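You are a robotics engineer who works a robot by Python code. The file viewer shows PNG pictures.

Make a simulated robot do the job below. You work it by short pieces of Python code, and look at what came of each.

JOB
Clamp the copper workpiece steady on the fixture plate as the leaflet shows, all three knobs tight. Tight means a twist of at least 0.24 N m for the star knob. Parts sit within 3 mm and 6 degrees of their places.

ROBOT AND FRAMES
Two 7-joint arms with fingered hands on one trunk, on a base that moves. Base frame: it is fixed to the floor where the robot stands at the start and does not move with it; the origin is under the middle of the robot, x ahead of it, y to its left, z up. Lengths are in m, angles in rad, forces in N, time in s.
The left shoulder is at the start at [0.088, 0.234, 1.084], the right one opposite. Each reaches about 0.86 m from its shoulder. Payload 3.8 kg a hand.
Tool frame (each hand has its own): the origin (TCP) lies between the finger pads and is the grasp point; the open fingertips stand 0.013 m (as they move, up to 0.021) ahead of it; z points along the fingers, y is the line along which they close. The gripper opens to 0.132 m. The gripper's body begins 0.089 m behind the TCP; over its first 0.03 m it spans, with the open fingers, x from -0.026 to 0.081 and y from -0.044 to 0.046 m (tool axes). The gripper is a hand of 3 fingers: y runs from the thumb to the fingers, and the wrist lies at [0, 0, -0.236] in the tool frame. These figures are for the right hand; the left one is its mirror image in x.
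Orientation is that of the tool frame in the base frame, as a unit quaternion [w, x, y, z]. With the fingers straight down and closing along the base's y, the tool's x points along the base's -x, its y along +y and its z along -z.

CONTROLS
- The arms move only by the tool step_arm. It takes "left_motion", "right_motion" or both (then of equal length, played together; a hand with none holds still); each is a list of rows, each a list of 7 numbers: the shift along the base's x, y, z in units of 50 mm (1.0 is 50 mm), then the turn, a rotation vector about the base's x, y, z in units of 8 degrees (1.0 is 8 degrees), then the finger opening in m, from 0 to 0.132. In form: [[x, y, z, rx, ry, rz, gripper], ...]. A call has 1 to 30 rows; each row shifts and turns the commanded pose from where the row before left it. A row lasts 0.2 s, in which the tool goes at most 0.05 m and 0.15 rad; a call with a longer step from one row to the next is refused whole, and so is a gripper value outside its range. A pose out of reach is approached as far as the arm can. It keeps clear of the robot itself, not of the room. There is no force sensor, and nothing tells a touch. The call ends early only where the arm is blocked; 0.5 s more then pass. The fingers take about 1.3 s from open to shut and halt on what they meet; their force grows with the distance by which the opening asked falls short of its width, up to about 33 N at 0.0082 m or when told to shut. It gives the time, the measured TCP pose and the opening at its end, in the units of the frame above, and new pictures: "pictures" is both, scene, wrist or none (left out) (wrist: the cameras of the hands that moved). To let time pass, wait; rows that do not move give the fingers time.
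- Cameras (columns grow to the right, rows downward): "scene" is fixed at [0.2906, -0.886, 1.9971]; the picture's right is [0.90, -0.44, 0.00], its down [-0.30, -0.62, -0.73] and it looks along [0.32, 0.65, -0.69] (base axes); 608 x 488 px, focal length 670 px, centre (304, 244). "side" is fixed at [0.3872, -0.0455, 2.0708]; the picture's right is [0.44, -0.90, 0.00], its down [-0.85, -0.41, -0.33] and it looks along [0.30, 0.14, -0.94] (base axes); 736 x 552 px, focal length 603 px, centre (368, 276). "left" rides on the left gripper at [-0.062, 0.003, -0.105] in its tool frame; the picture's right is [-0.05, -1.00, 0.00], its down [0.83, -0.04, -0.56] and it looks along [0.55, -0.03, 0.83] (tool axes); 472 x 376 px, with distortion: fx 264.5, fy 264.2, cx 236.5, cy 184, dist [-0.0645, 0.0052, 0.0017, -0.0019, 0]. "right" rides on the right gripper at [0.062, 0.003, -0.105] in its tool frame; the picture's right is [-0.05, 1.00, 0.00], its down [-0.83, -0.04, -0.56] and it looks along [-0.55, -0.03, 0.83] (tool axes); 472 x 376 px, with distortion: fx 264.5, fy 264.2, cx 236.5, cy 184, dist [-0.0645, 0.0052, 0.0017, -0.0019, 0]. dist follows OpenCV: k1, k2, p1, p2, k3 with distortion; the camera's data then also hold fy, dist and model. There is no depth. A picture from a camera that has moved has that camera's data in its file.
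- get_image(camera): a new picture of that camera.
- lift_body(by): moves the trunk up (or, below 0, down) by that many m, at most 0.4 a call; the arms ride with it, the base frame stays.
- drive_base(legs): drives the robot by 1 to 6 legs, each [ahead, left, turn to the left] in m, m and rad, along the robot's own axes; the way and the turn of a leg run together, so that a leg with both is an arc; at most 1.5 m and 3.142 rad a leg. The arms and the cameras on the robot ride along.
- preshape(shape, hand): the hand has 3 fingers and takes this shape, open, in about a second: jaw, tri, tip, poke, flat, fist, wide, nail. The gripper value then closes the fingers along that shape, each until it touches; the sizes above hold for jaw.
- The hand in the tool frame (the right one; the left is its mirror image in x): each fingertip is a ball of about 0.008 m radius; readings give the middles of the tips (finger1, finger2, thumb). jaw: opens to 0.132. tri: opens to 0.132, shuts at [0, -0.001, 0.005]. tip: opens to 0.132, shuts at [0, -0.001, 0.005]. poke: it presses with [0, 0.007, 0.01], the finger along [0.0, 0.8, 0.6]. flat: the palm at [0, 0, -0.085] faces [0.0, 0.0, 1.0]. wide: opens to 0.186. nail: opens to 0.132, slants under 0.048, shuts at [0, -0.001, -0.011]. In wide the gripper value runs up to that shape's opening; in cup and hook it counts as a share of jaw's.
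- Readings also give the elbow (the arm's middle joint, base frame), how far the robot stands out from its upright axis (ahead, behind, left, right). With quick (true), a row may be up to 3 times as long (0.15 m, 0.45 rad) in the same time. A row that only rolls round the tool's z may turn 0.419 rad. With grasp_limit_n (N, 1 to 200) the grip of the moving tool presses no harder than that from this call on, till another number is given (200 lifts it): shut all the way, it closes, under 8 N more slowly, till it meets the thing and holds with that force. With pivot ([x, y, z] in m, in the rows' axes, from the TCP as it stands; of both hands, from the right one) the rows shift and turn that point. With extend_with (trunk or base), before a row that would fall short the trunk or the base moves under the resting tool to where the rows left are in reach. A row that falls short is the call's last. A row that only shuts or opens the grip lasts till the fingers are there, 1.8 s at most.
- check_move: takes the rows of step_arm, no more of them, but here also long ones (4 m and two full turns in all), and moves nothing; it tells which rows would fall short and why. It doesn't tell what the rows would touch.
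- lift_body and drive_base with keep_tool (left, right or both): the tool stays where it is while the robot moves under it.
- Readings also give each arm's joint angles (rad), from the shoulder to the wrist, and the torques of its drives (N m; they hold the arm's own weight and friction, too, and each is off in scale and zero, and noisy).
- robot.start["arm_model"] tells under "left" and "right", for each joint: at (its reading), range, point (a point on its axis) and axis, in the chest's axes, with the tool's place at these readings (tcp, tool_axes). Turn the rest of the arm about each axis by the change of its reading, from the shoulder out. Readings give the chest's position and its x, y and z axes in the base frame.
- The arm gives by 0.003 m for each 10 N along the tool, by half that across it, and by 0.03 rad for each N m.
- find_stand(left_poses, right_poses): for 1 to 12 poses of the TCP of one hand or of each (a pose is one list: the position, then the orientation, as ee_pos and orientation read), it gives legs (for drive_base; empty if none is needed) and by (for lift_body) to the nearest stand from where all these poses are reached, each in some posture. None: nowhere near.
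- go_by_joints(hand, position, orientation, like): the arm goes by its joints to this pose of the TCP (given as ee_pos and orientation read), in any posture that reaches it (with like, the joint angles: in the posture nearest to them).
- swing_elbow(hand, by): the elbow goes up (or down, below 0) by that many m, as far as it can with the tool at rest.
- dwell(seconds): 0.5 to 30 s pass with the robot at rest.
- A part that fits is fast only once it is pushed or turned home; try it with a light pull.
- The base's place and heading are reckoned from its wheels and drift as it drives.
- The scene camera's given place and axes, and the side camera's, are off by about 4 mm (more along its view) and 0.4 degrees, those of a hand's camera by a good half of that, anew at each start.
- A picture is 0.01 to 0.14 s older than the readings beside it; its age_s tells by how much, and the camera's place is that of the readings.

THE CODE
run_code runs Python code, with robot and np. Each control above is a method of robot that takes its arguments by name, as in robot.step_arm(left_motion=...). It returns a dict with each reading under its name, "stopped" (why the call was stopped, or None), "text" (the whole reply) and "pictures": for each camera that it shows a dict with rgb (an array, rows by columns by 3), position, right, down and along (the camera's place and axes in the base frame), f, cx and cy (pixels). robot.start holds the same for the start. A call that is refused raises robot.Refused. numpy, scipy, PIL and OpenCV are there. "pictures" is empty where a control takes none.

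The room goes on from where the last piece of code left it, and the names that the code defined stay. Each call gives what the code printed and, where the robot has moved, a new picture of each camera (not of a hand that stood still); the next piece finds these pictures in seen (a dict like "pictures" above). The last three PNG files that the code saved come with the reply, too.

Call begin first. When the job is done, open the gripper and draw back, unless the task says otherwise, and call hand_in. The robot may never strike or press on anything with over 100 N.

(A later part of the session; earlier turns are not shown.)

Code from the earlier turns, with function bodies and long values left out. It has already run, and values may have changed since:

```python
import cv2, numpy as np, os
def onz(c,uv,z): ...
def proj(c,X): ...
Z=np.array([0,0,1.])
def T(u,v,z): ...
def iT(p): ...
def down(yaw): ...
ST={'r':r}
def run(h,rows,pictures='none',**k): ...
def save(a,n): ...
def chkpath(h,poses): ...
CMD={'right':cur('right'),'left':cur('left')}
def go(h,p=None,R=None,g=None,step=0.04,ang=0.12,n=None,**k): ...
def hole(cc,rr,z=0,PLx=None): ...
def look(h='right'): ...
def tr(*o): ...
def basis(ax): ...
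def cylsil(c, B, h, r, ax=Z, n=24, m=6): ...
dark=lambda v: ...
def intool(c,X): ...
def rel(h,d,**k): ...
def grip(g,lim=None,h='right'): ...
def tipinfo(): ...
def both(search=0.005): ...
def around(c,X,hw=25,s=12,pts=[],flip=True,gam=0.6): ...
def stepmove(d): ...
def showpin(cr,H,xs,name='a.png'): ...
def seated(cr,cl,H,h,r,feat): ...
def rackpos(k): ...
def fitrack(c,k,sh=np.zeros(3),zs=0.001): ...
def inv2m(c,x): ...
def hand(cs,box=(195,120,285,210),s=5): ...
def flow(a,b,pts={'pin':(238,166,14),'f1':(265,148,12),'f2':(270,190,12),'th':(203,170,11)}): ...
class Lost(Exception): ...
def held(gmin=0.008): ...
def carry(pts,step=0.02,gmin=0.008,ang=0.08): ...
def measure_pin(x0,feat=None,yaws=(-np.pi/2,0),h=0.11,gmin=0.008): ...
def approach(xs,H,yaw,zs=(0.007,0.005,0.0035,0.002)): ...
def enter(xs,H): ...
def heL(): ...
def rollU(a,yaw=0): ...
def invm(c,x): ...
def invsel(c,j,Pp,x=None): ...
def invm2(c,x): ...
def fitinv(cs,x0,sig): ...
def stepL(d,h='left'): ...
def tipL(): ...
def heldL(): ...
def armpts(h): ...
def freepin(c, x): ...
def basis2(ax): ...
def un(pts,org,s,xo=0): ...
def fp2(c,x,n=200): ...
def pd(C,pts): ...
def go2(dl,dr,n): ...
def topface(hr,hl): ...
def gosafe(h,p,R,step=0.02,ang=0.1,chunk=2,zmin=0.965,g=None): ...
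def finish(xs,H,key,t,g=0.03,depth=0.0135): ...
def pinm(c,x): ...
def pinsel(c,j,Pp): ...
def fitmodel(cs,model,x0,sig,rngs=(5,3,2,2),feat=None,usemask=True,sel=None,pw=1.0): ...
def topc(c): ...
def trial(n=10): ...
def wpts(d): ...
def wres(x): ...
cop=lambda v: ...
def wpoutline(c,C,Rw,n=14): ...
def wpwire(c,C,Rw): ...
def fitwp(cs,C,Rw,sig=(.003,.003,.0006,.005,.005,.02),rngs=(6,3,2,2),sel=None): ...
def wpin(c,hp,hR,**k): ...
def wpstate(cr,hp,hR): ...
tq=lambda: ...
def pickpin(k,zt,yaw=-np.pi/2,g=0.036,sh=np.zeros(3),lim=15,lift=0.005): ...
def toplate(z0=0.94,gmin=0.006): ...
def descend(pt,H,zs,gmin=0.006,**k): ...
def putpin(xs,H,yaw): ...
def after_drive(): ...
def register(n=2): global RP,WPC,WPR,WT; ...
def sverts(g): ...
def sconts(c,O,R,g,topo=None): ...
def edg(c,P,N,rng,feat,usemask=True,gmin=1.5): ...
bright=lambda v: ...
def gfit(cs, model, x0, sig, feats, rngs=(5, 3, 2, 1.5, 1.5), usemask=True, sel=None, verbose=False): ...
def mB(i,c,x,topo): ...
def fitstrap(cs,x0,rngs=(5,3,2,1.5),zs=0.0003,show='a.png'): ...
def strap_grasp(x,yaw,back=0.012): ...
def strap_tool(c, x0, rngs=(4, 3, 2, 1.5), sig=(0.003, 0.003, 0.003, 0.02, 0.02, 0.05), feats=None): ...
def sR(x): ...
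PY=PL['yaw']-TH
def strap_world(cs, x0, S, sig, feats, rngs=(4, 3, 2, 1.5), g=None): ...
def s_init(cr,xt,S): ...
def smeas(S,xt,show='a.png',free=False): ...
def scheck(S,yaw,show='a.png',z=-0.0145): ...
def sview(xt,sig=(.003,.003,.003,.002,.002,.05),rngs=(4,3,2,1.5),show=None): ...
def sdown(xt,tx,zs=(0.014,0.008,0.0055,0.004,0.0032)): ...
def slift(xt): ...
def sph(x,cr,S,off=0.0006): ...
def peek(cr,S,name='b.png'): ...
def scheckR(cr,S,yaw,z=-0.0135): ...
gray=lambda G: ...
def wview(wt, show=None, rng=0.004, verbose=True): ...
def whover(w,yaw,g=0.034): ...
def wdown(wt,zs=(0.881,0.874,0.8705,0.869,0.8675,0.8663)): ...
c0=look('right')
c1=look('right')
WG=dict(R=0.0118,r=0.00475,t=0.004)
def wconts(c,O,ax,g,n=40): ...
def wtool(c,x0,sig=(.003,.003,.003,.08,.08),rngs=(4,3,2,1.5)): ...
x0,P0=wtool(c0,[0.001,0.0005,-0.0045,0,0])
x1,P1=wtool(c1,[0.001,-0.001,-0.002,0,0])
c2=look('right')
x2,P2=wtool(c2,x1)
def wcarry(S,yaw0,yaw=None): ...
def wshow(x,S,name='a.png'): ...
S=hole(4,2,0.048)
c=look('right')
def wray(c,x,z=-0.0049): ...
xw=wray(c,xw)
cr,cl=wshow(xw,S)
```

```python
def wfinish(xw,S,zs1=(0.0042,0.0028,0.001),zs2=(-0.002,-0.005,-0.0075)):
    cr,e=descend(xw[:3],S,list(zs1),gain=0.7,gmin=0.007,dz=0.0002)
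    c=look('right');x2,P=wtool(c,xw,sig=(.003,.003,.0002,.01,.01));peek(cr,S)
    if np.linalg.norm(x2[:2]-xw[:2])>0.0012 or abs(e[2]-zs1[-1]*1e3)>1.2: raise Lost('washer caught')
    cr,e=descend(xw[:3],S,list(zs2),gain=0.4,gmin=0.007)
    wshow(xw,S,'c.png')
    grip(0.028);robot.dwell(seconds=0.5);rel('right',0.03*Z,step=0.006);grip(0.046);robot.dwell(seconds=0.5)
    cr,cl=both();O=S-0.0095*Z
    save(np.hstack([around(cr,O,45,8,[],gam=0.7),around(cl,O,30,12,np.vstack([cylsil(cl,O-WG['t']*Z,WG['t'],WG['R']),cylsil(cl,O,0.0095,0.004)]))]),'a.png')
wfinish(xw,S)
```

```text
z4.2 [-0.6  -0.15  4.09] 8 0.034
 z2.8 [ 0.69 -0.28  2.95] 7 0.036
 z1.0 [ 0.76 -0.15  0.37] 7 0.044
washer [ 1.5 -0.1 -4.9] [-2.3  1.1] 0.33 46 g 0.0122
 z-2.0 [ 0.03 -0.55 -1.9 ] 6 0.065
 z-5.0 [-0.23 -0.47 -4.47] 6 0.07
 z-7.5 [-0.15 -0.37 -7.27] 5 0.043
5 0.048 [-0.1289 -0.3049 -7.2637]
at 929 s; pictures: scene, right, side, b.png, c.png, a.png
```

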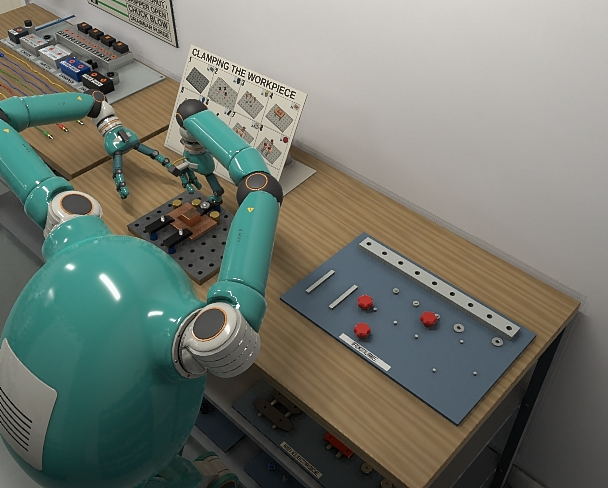

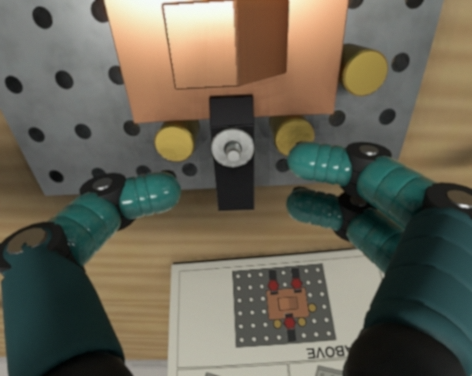

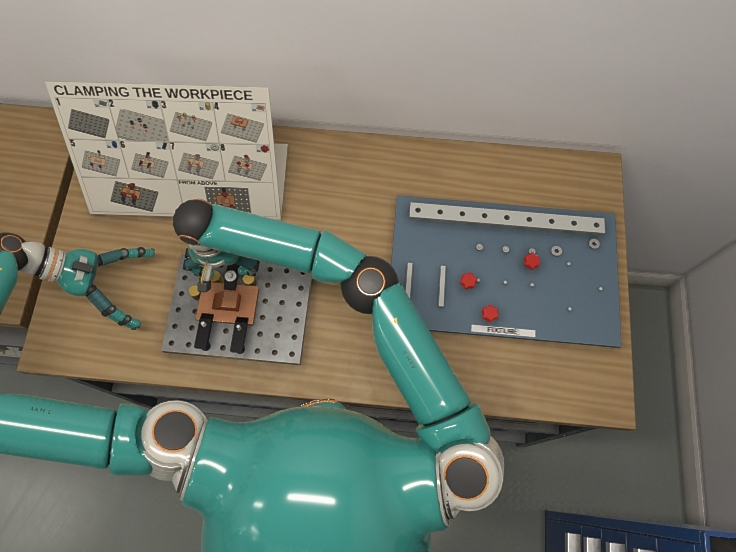

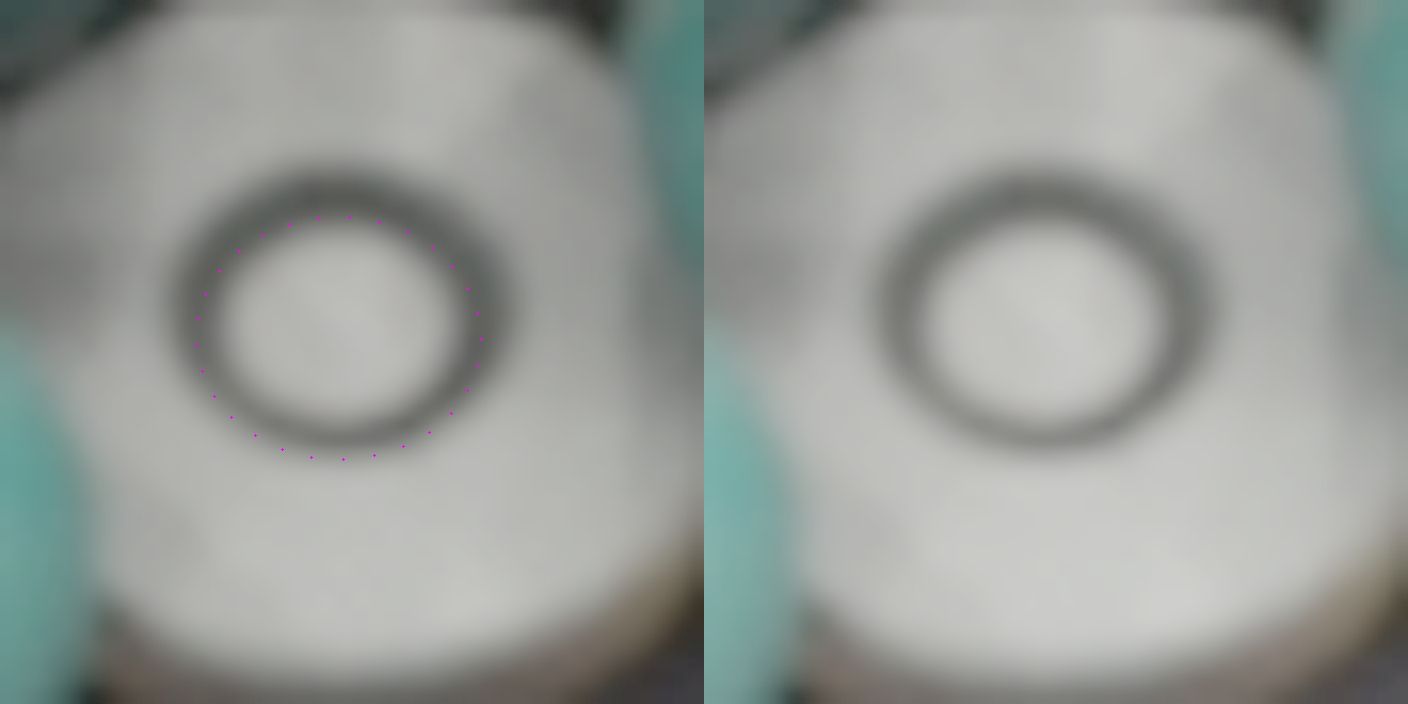

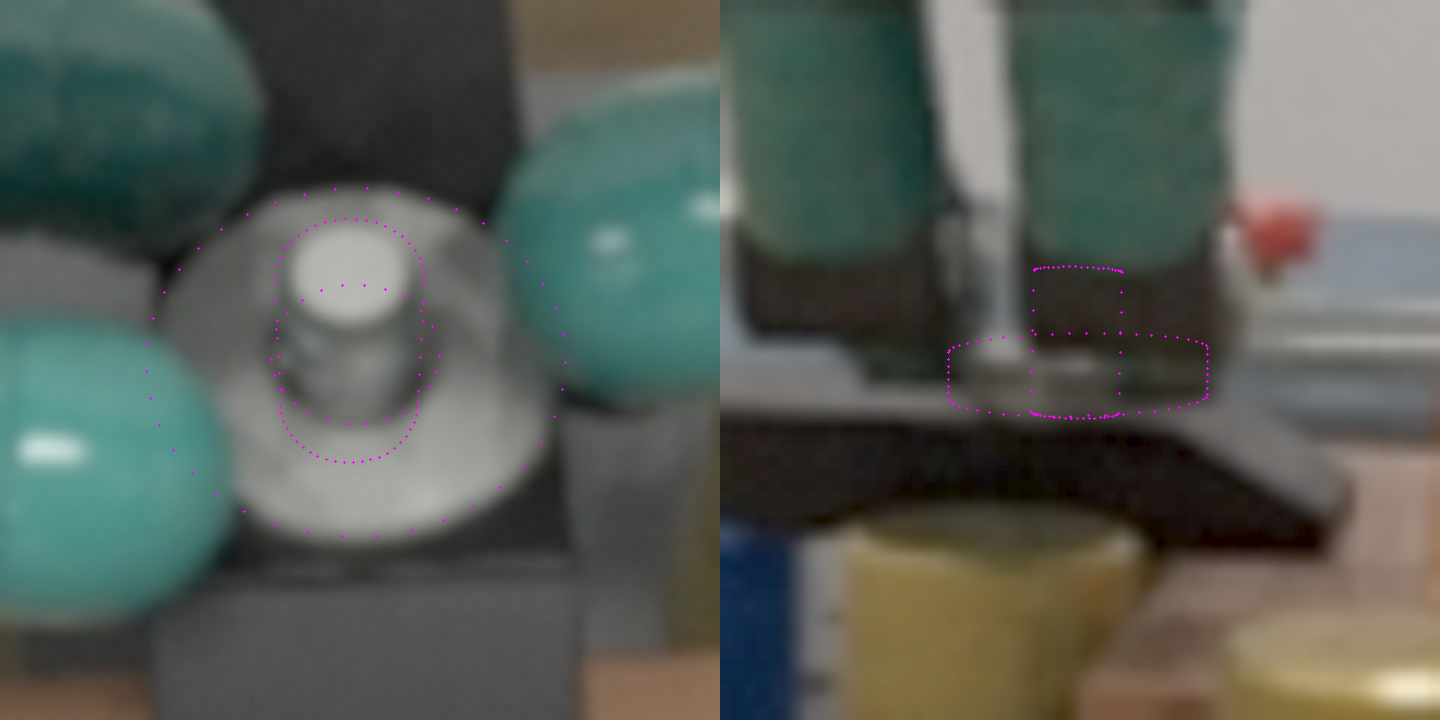

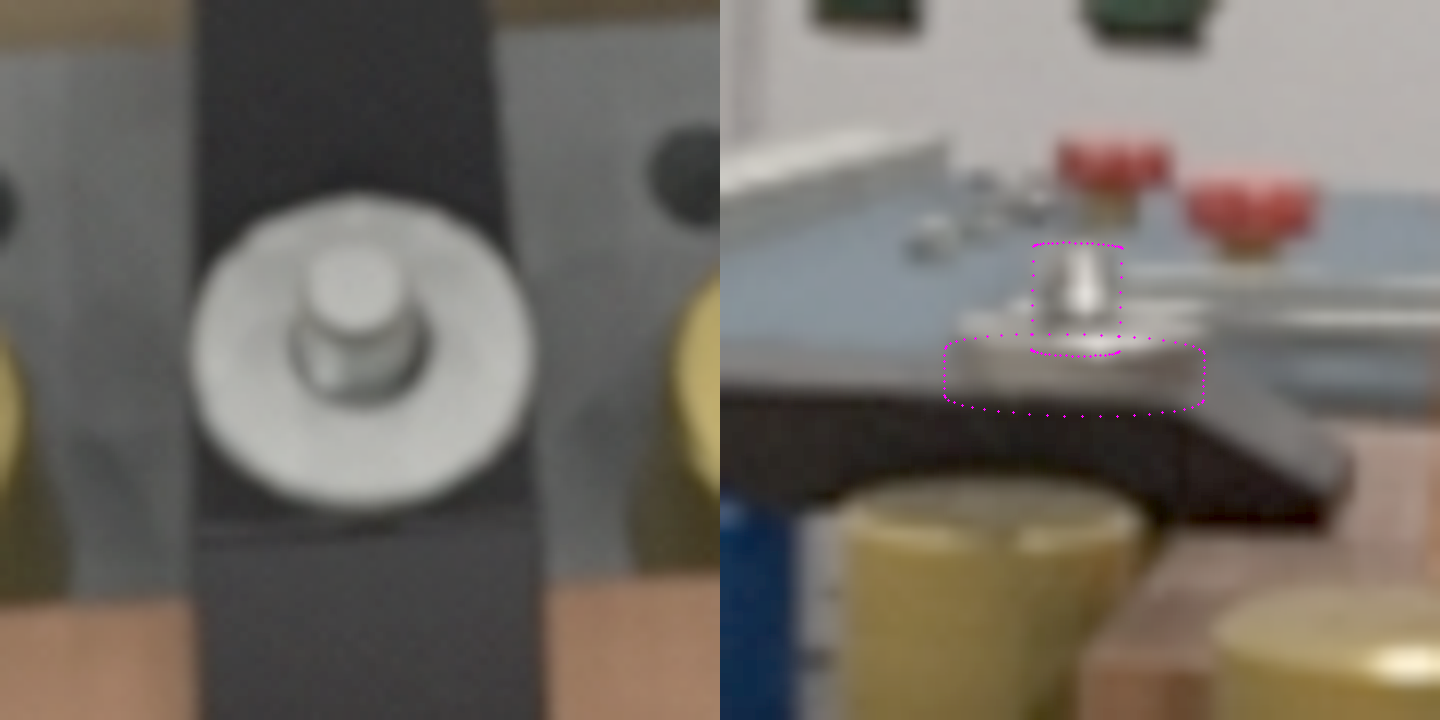

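```python
go('right',T(0.74,0.02,0.97),down(0));go('right',T(0.80,-0.3,0.95),down(0.2));go('right',T(0.87,-0.61,0.93),down(0.35))
wt=whover((0.8800,-0.6246),0.38,g=0.033);tipinfo()
```

```text
every row is in reach
outer [-2.8  1.6 20.8] 11.78 hole [-2.8  1.6 20.8] 4.57 z 0.893 0.8924 [17.85 11.56  5.81 -2.89]
g 0.0344 tips [[12.0, 23.5, -11.0], [-11.9, 25.1, -10.8], [-0.5, -25.9, -12.2]] err (array([-2. , -1. , -0.6]), array([-0.23,  0.11,  0.13]))
at 937 s; pictures: scene, right, side, a.png
```

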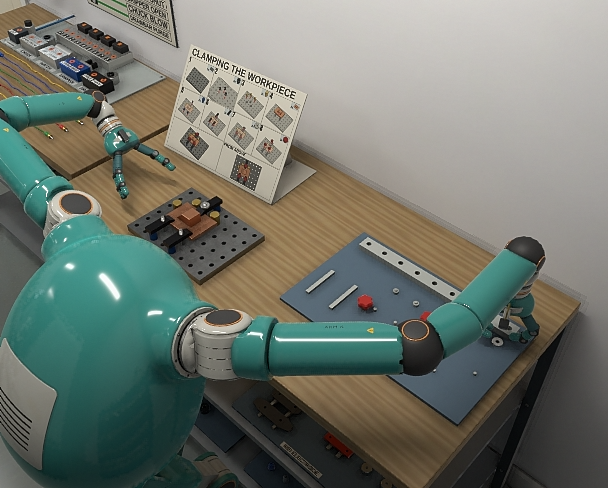

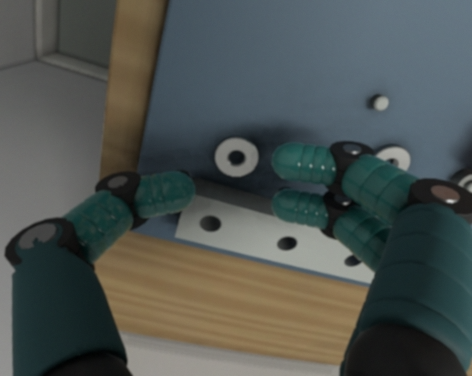

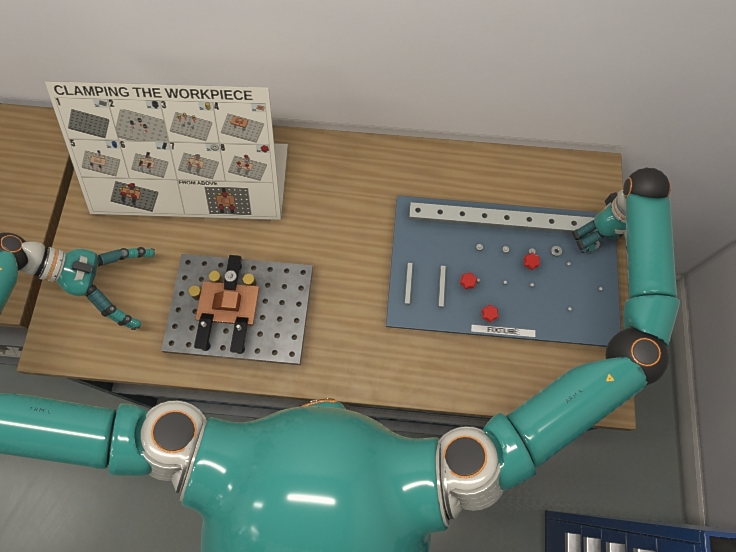

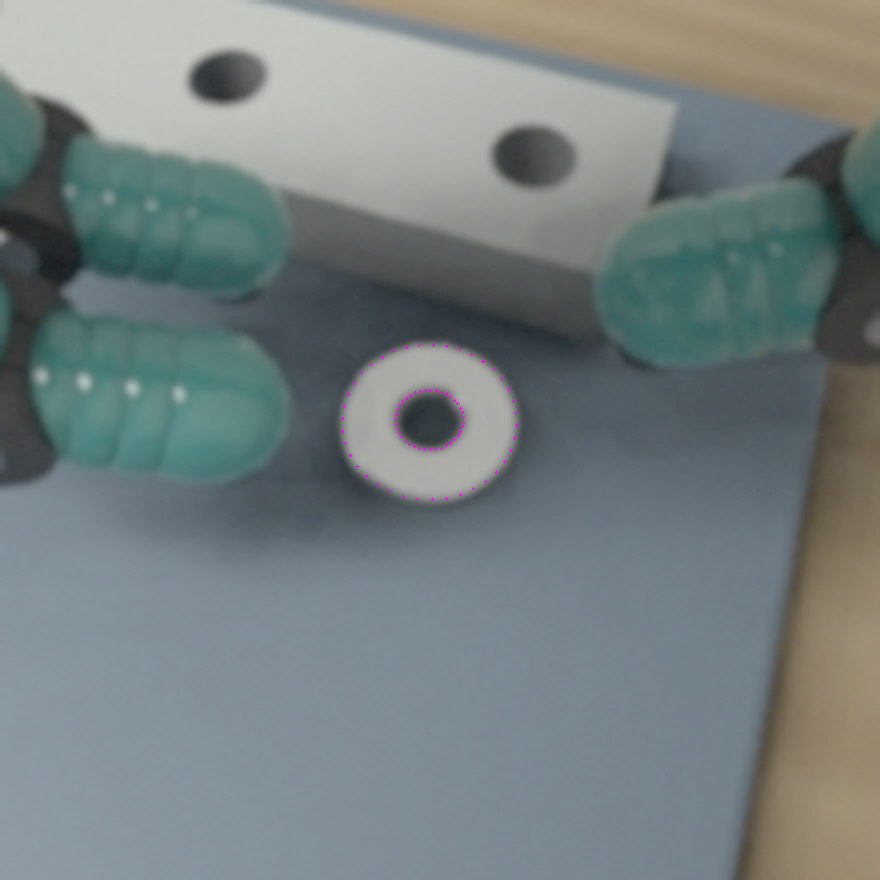

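```python
c=look('right');m=proj(c,c['tp']+c['tR'].apply([0,0.0007,0.0208]))[0].round()
zt=c['tp'][2]-0.0232
for q in ((590,340),(300,262)):
    uv=m-(np.array(q)-440)/4;print((intool(c,onz(c,uv,zt))*1e3).round(1))
wt=wview(np.array([-0.0015,0.0016,0.0182]))
```

```text
[-16.  -22.   23.2]
[-32.5  20.   23.1]
outer [-1.5  1.7 18.2] 11.54 hole [-1.4  1.7 18.2] 4.47 z 0.893 0.8924 [17.85 11.56  5.81 -2.89]
at 937 s; pictures: none, as the robot has not moved
```

```python
def wdown(wt,zs=(0.881,0.874,0.8705,0.869,0.8678,0.8668),tx=0.001):
    for k,z in enumerate(zs):
        dz=CMD['right'][0][2]-z
        d=np.array([(wt[0]-tx)*0.9,(wt[1]-0.0005)*0.9,dz]) if k<2 else np.array([0,0,dz])
        stepmove(CMD['right'][1].apply(d));wt=wview(wt-d,show='a.png',rng=0.003)
    return wt
wt=wdown(wt);tipinfo()
```

```text
outer [1.3 0.7 6.2] 11.58 hole [1.2 0.7 6.2] 4.55 z 0.881 0.8815 [18.51 11.09  5.9  -3.03]
outer [ 1.4  0.7 -0.8] 11.52 hole [ 1.3  0.6 -0.8] 4.6 z 0.874 0.8738 [18.51 11.57  5.94 -3.17]
outer [ 1.2  0.8 -4.3] 11.53 hole [ 1.2  0.7 -4.3] 4.56 z 0.8705 0.8702 [18.25 11.4   5.96 -3.23]
outer [ 0.9  0.7 -5.8] 11.55 hole [ 0.8  0.6 -5.8] 4.63 z 0.869 0.8675 [18.48 11.38  5.81 -3.34]
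outer [ 1.   0.7 -7. ] 11.57 hole [ 1.   0.6 -7. ] 4.63 z 0.8678 0.8674 [18.29 11.52  5.71 -3.06]
outer [ 1.5  0.5 -8. ] 11.48 hole [ 1.4  0.4 -8. ] 4.59 z 0.8668 0.8671 [17.49 10.76  5.4  -3.48]
g 0.0344 tips [[12.0, 23.5, -11.0], [-11.9, 25.1, -10.8], [-0.5, -25.9, -12.2]] err (array([-1.5, -1.4,  0.3]), array([-0.23,  0.11,  0.13]))
at 942 s; pictures: scene, right, side, a.png
```

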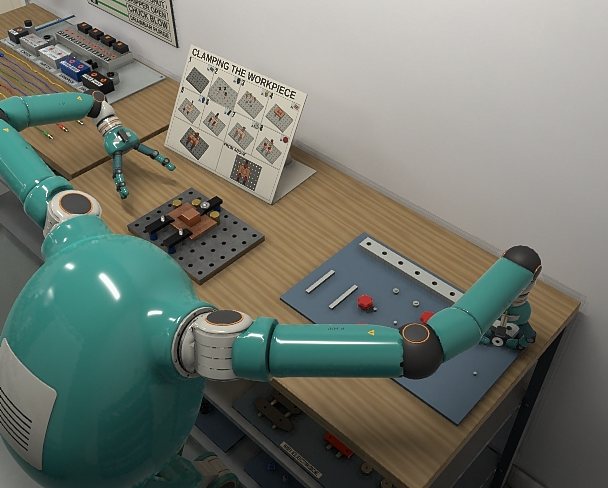

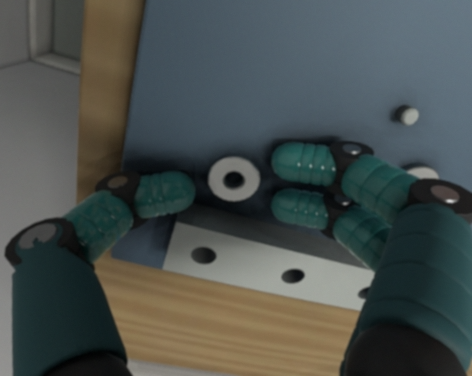

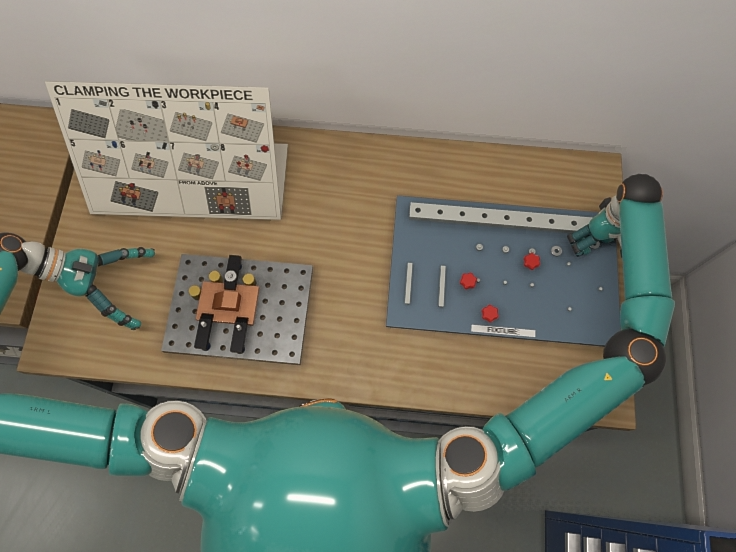

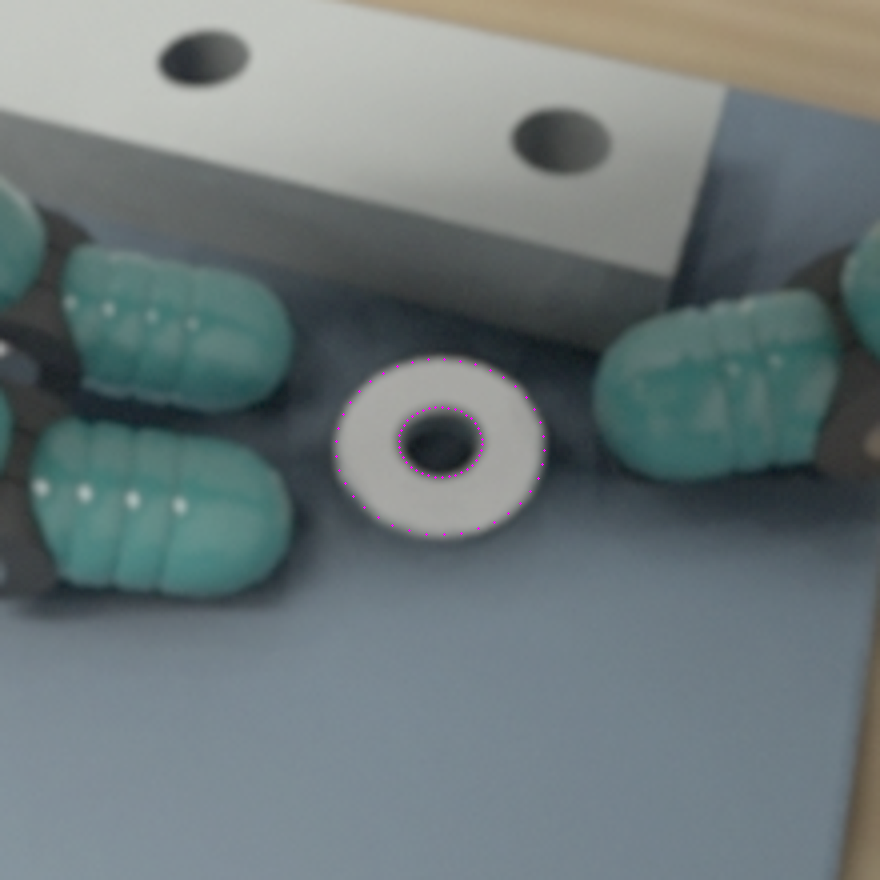

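```python
def wlift():
    stepmove(0.0013*Z)
    grip(0.0,5);robot.dwell(seconds=1.0);ST['r']=run('right',[[0,0,0,0,0,0,0.0]]);tipinfo()
    c0=look('right')
    rel('right',0.008*Z,step=0.004);robot.dwell(seconds=0.7);rel('right',0.006*Z,step=0.004);robot.dwell(seconds=0.5);tipinfo()
    c1=look('right');x1,P1=wtool(c1,[0.0013,0,-0.0055,0,0],sig=(.003,.003,.002,.05,.05))
    save(np.hstack([around(c,c['tp']+c['tR'].apply([0,0,-0.004]),60,6,P,gam=0.8) for c,P in ((c0,[]),(c1,P1))]),'a.png');return x1
xw=wlift()
```

```text
g 0.0129 tips [[12.0, 13.3, -10.7], [-12.1, 12.7, -10.6], [0.4, -17.5, -11.3]] err (array([-0.6, -0.8,  1.6]), array([-0.23,  0.11,  0.13]))
g 0.0121 tips [[12.0, 13.3, -10.7], [-12.2, 11.9, -11.8], [0.4, -18.3, -11.5]] err (array([-2.5, -0.8,  1.4]), array([-0.23,  0.11,  0.13]))
washer [ 0.8 -0.8 -5.2] [-1.4 -1.9] 0.22 44 g 0.0121
at 949 s; pictures: scene, right, side, a.png
```

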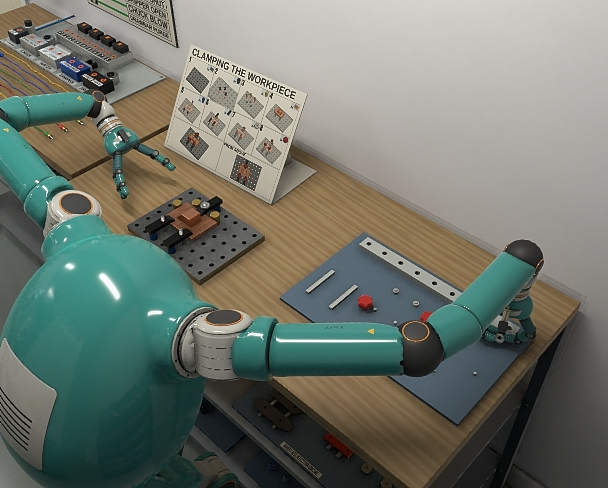

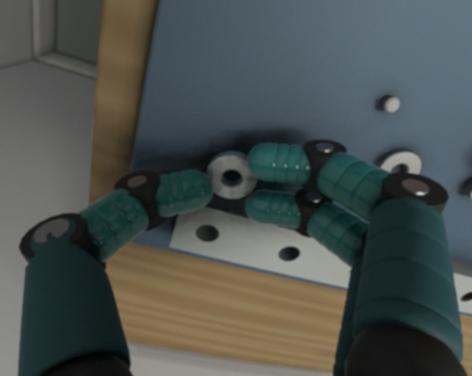

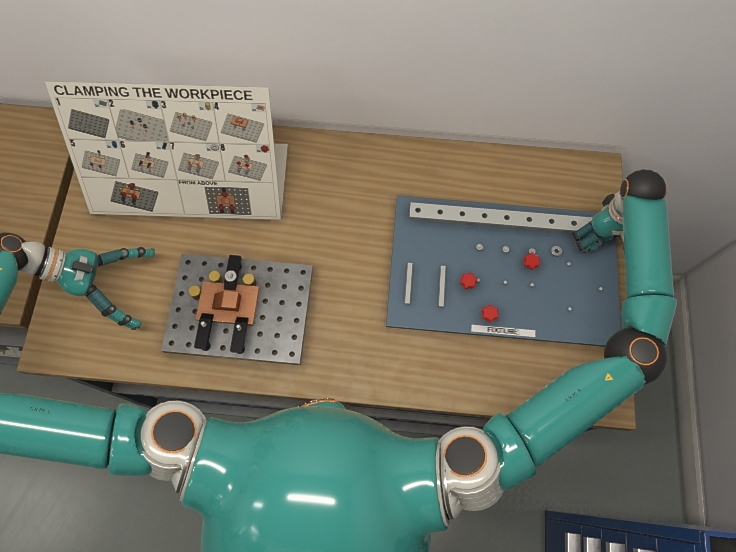

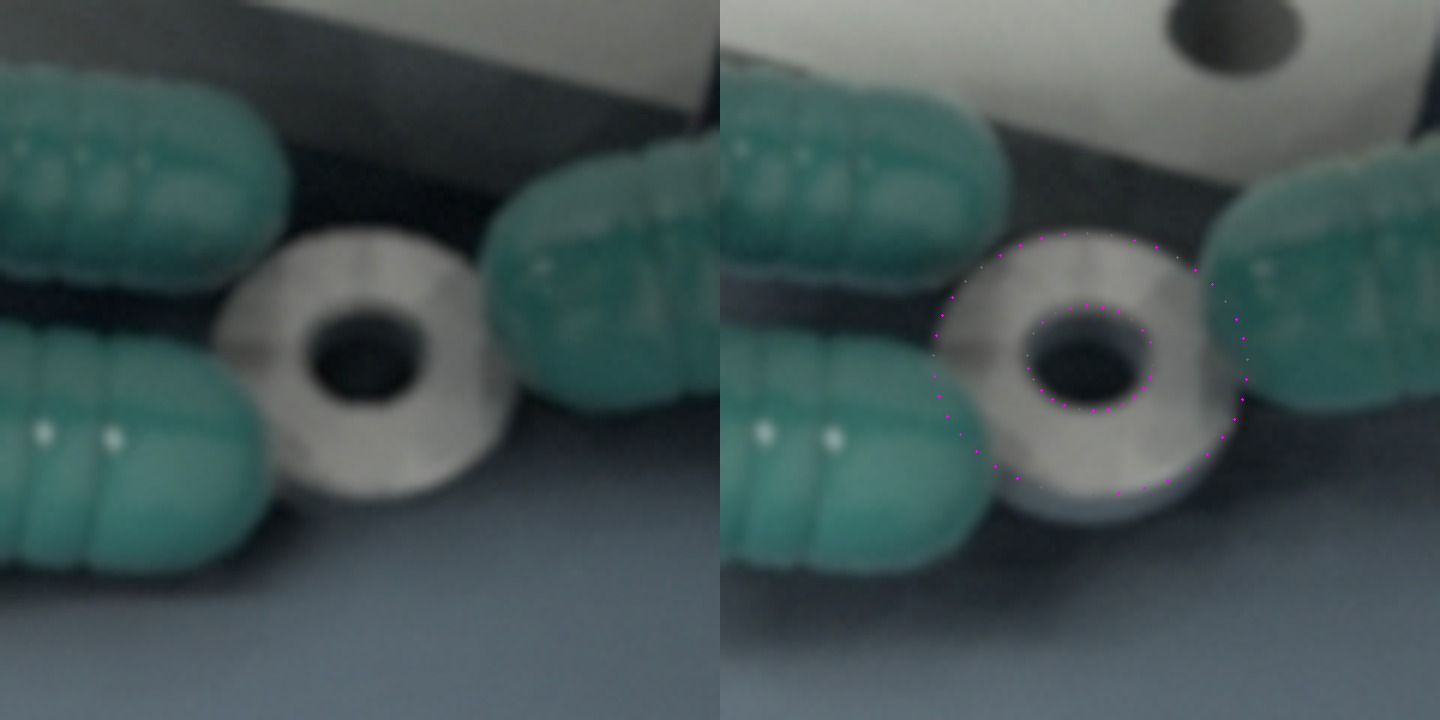

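```python
S=hole(3,5,0.048);WG['t']=0.005
wcarry(S,0.38)
c=look('right');xw,P=wtool(c,xw,sig=(.003,.003,.002,.04,.04));xw=wray(c,xw,-0.0062);print(xw);cr,cl=wshow(xw,S)
```

```text
every row is in reach
 g 0.0121 g 0.0121 g 0.012 g 0.0115 g 0.0122 g 0.0122
washer [ 0.8 -0.4 -4.9] [-3.  -0.1] 0.22 42 g 0.0122
[ 0.0017 -0.0004 -0.0062 -0.0517 -0.0009]
14 0.049 [-1.7783 -1.2784 24.9829]
at 964 s; pictures: scene, right, side, a.png
```

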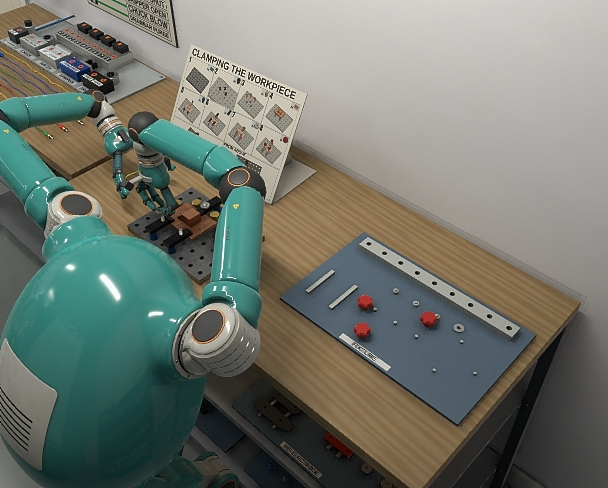

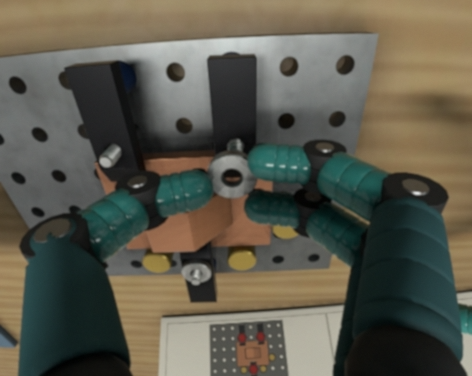

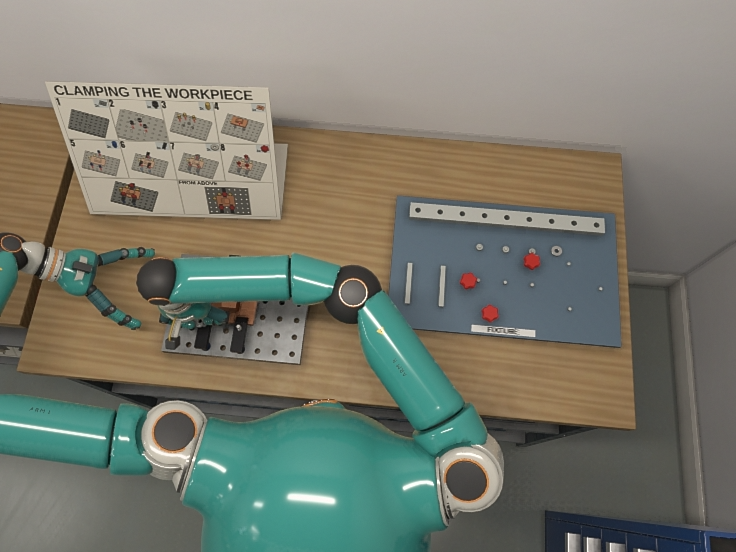

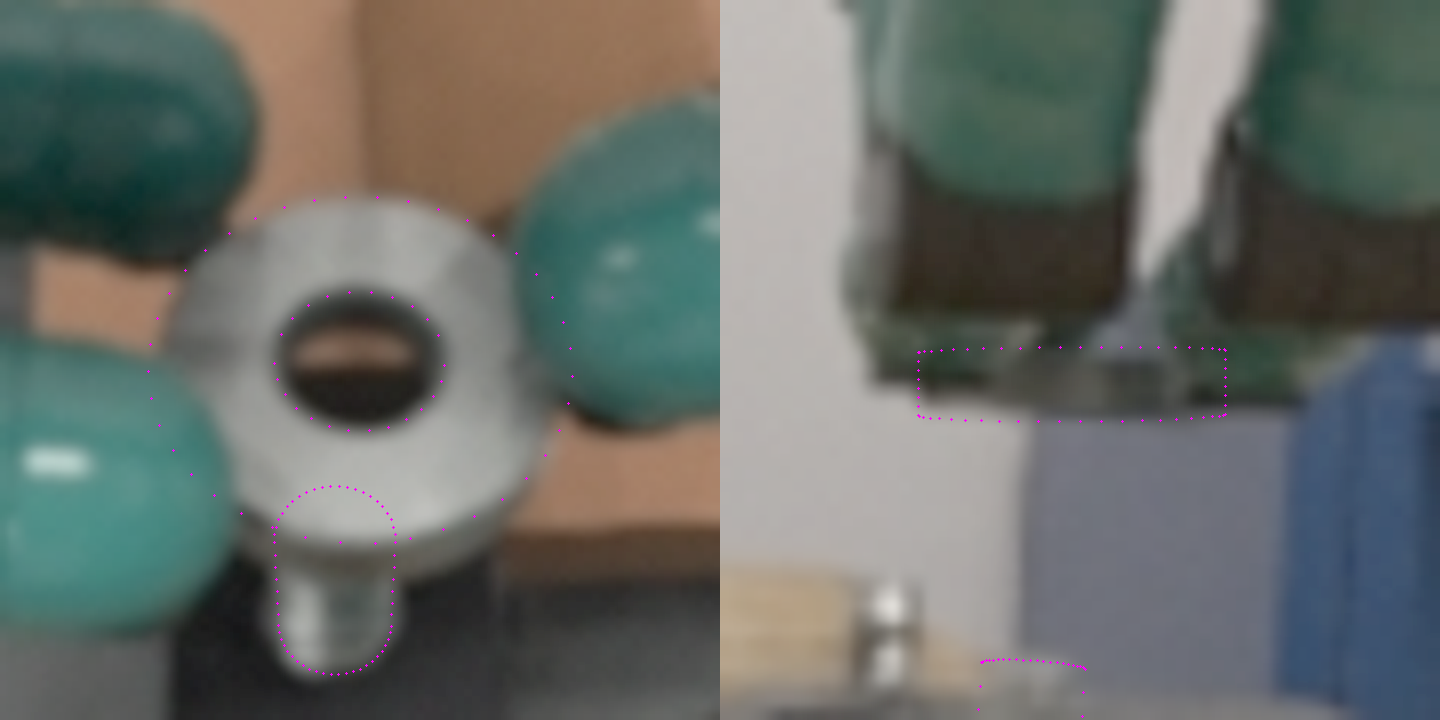

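```python
xw=wray(c,xw,-0.0059)
cr,e=descend(xw[:3],S,[0.018,0.013,0.010,0.008,0.0062],gain=0.9,gmin=0.007)
cr,cl=wshow(xw,S);peek(cr,S)
```

```text
z18.0 [-0.42 -0.11 18.86] 12 0.055
 z13.0 [-0.1  -0.04 12.48] 12 0.066
 z10.0 [-0.16 -0.04 10.33] 12 0.072
 z8.0 [-0.15 -0.01  7.68] 12 0.1
 z6.2 [-0.2  -0.    6.47] 12 0.113
12 0.112 [-0.21    0.0032  6.4607]
at 968 s; pictures: scene, right, side, a.png, b.png
```

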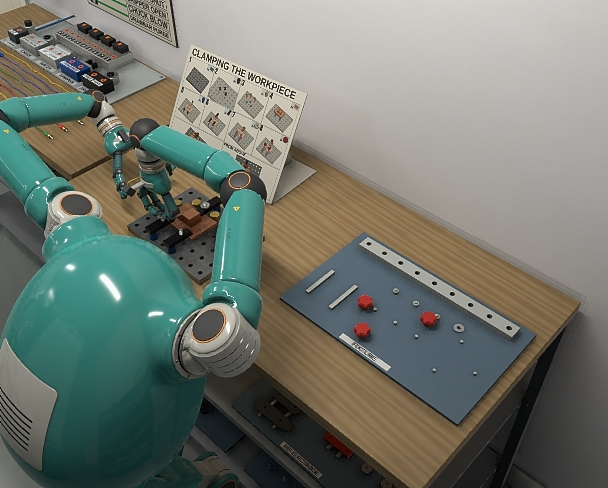

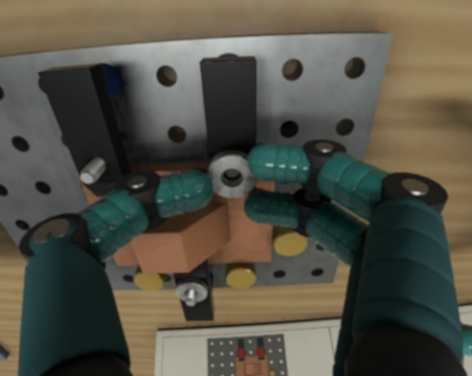

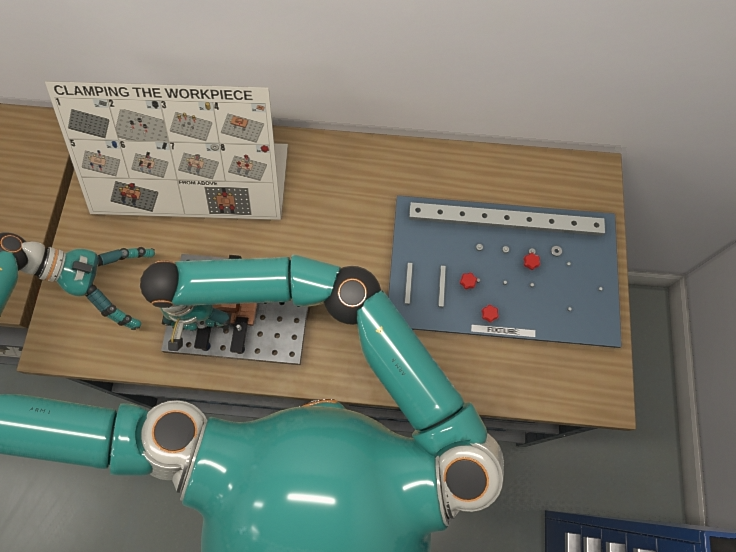

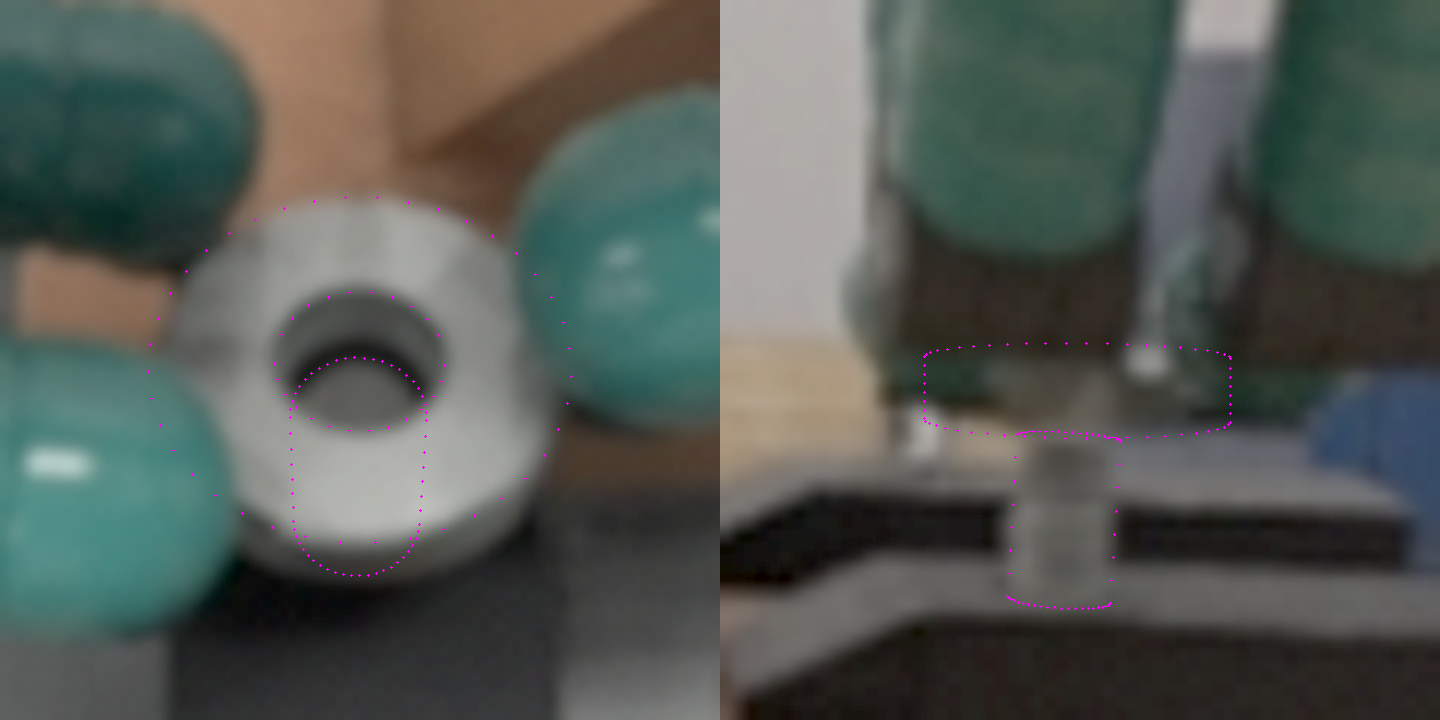

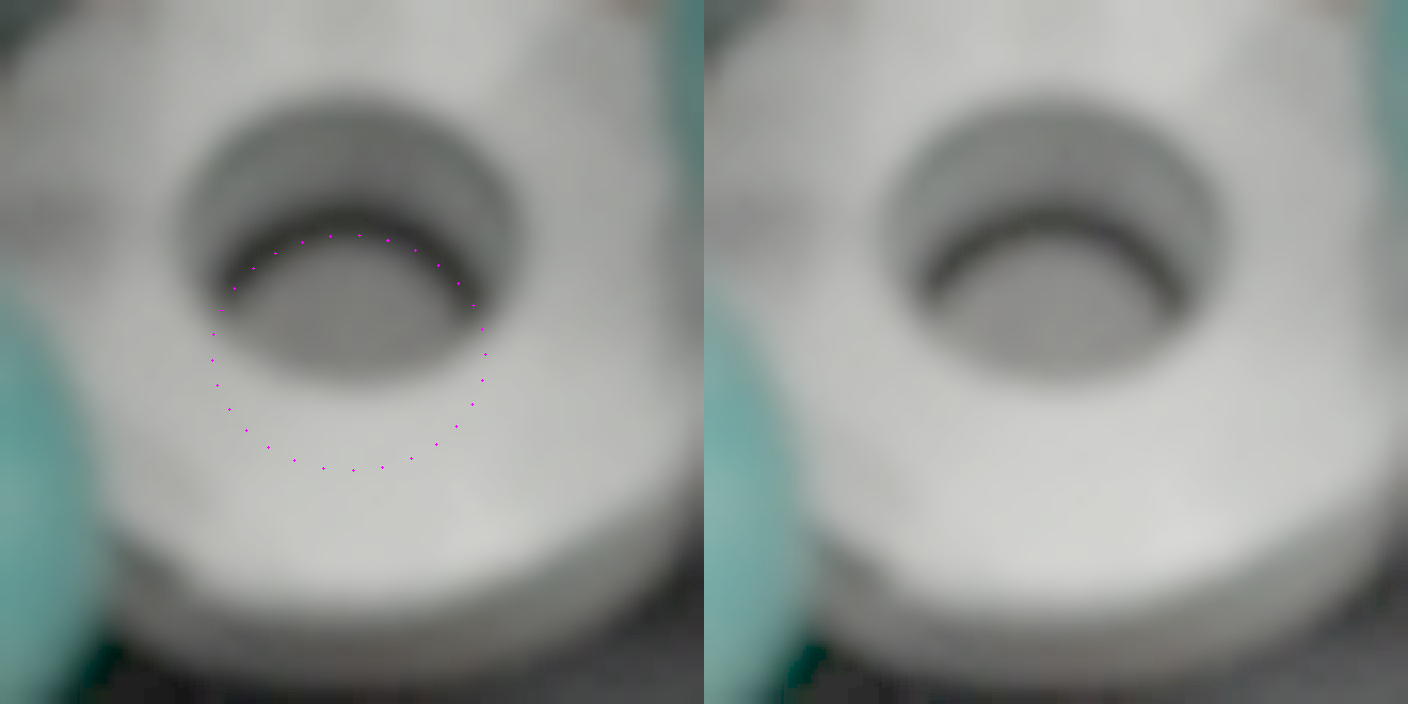

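```python
wfinish(xw,S,zs1=(0.0048,0.003,0.001),zs2=(-0.002,-0.0045,-0.0068))
```

```text
z4.8 [-0.23 -0.02  4.95] 11 0.082
 z3.0 [-0.3  -0.04  2.73] 11 0.076
 z1.0 [-0.31 -0.03  1.19] 11 0.088
washer [ 1.5 -0.5 -5.8] [-3.5  0.2] 0.28 45 g 0.0116
 z-2.0 [ 0.11 -0.44 -2.53] 10 0.082
 z-4.5 [-0.   -0.16 -4.56] 10 0.069
 z-6.8 [-0.04 -0.16 -6.63] 9 0.067
9 0.058 [-0.0533 -0.1482 -6.6318]
at 977 s; pictures: scene, right, side, b.png, c.png, a.png
```

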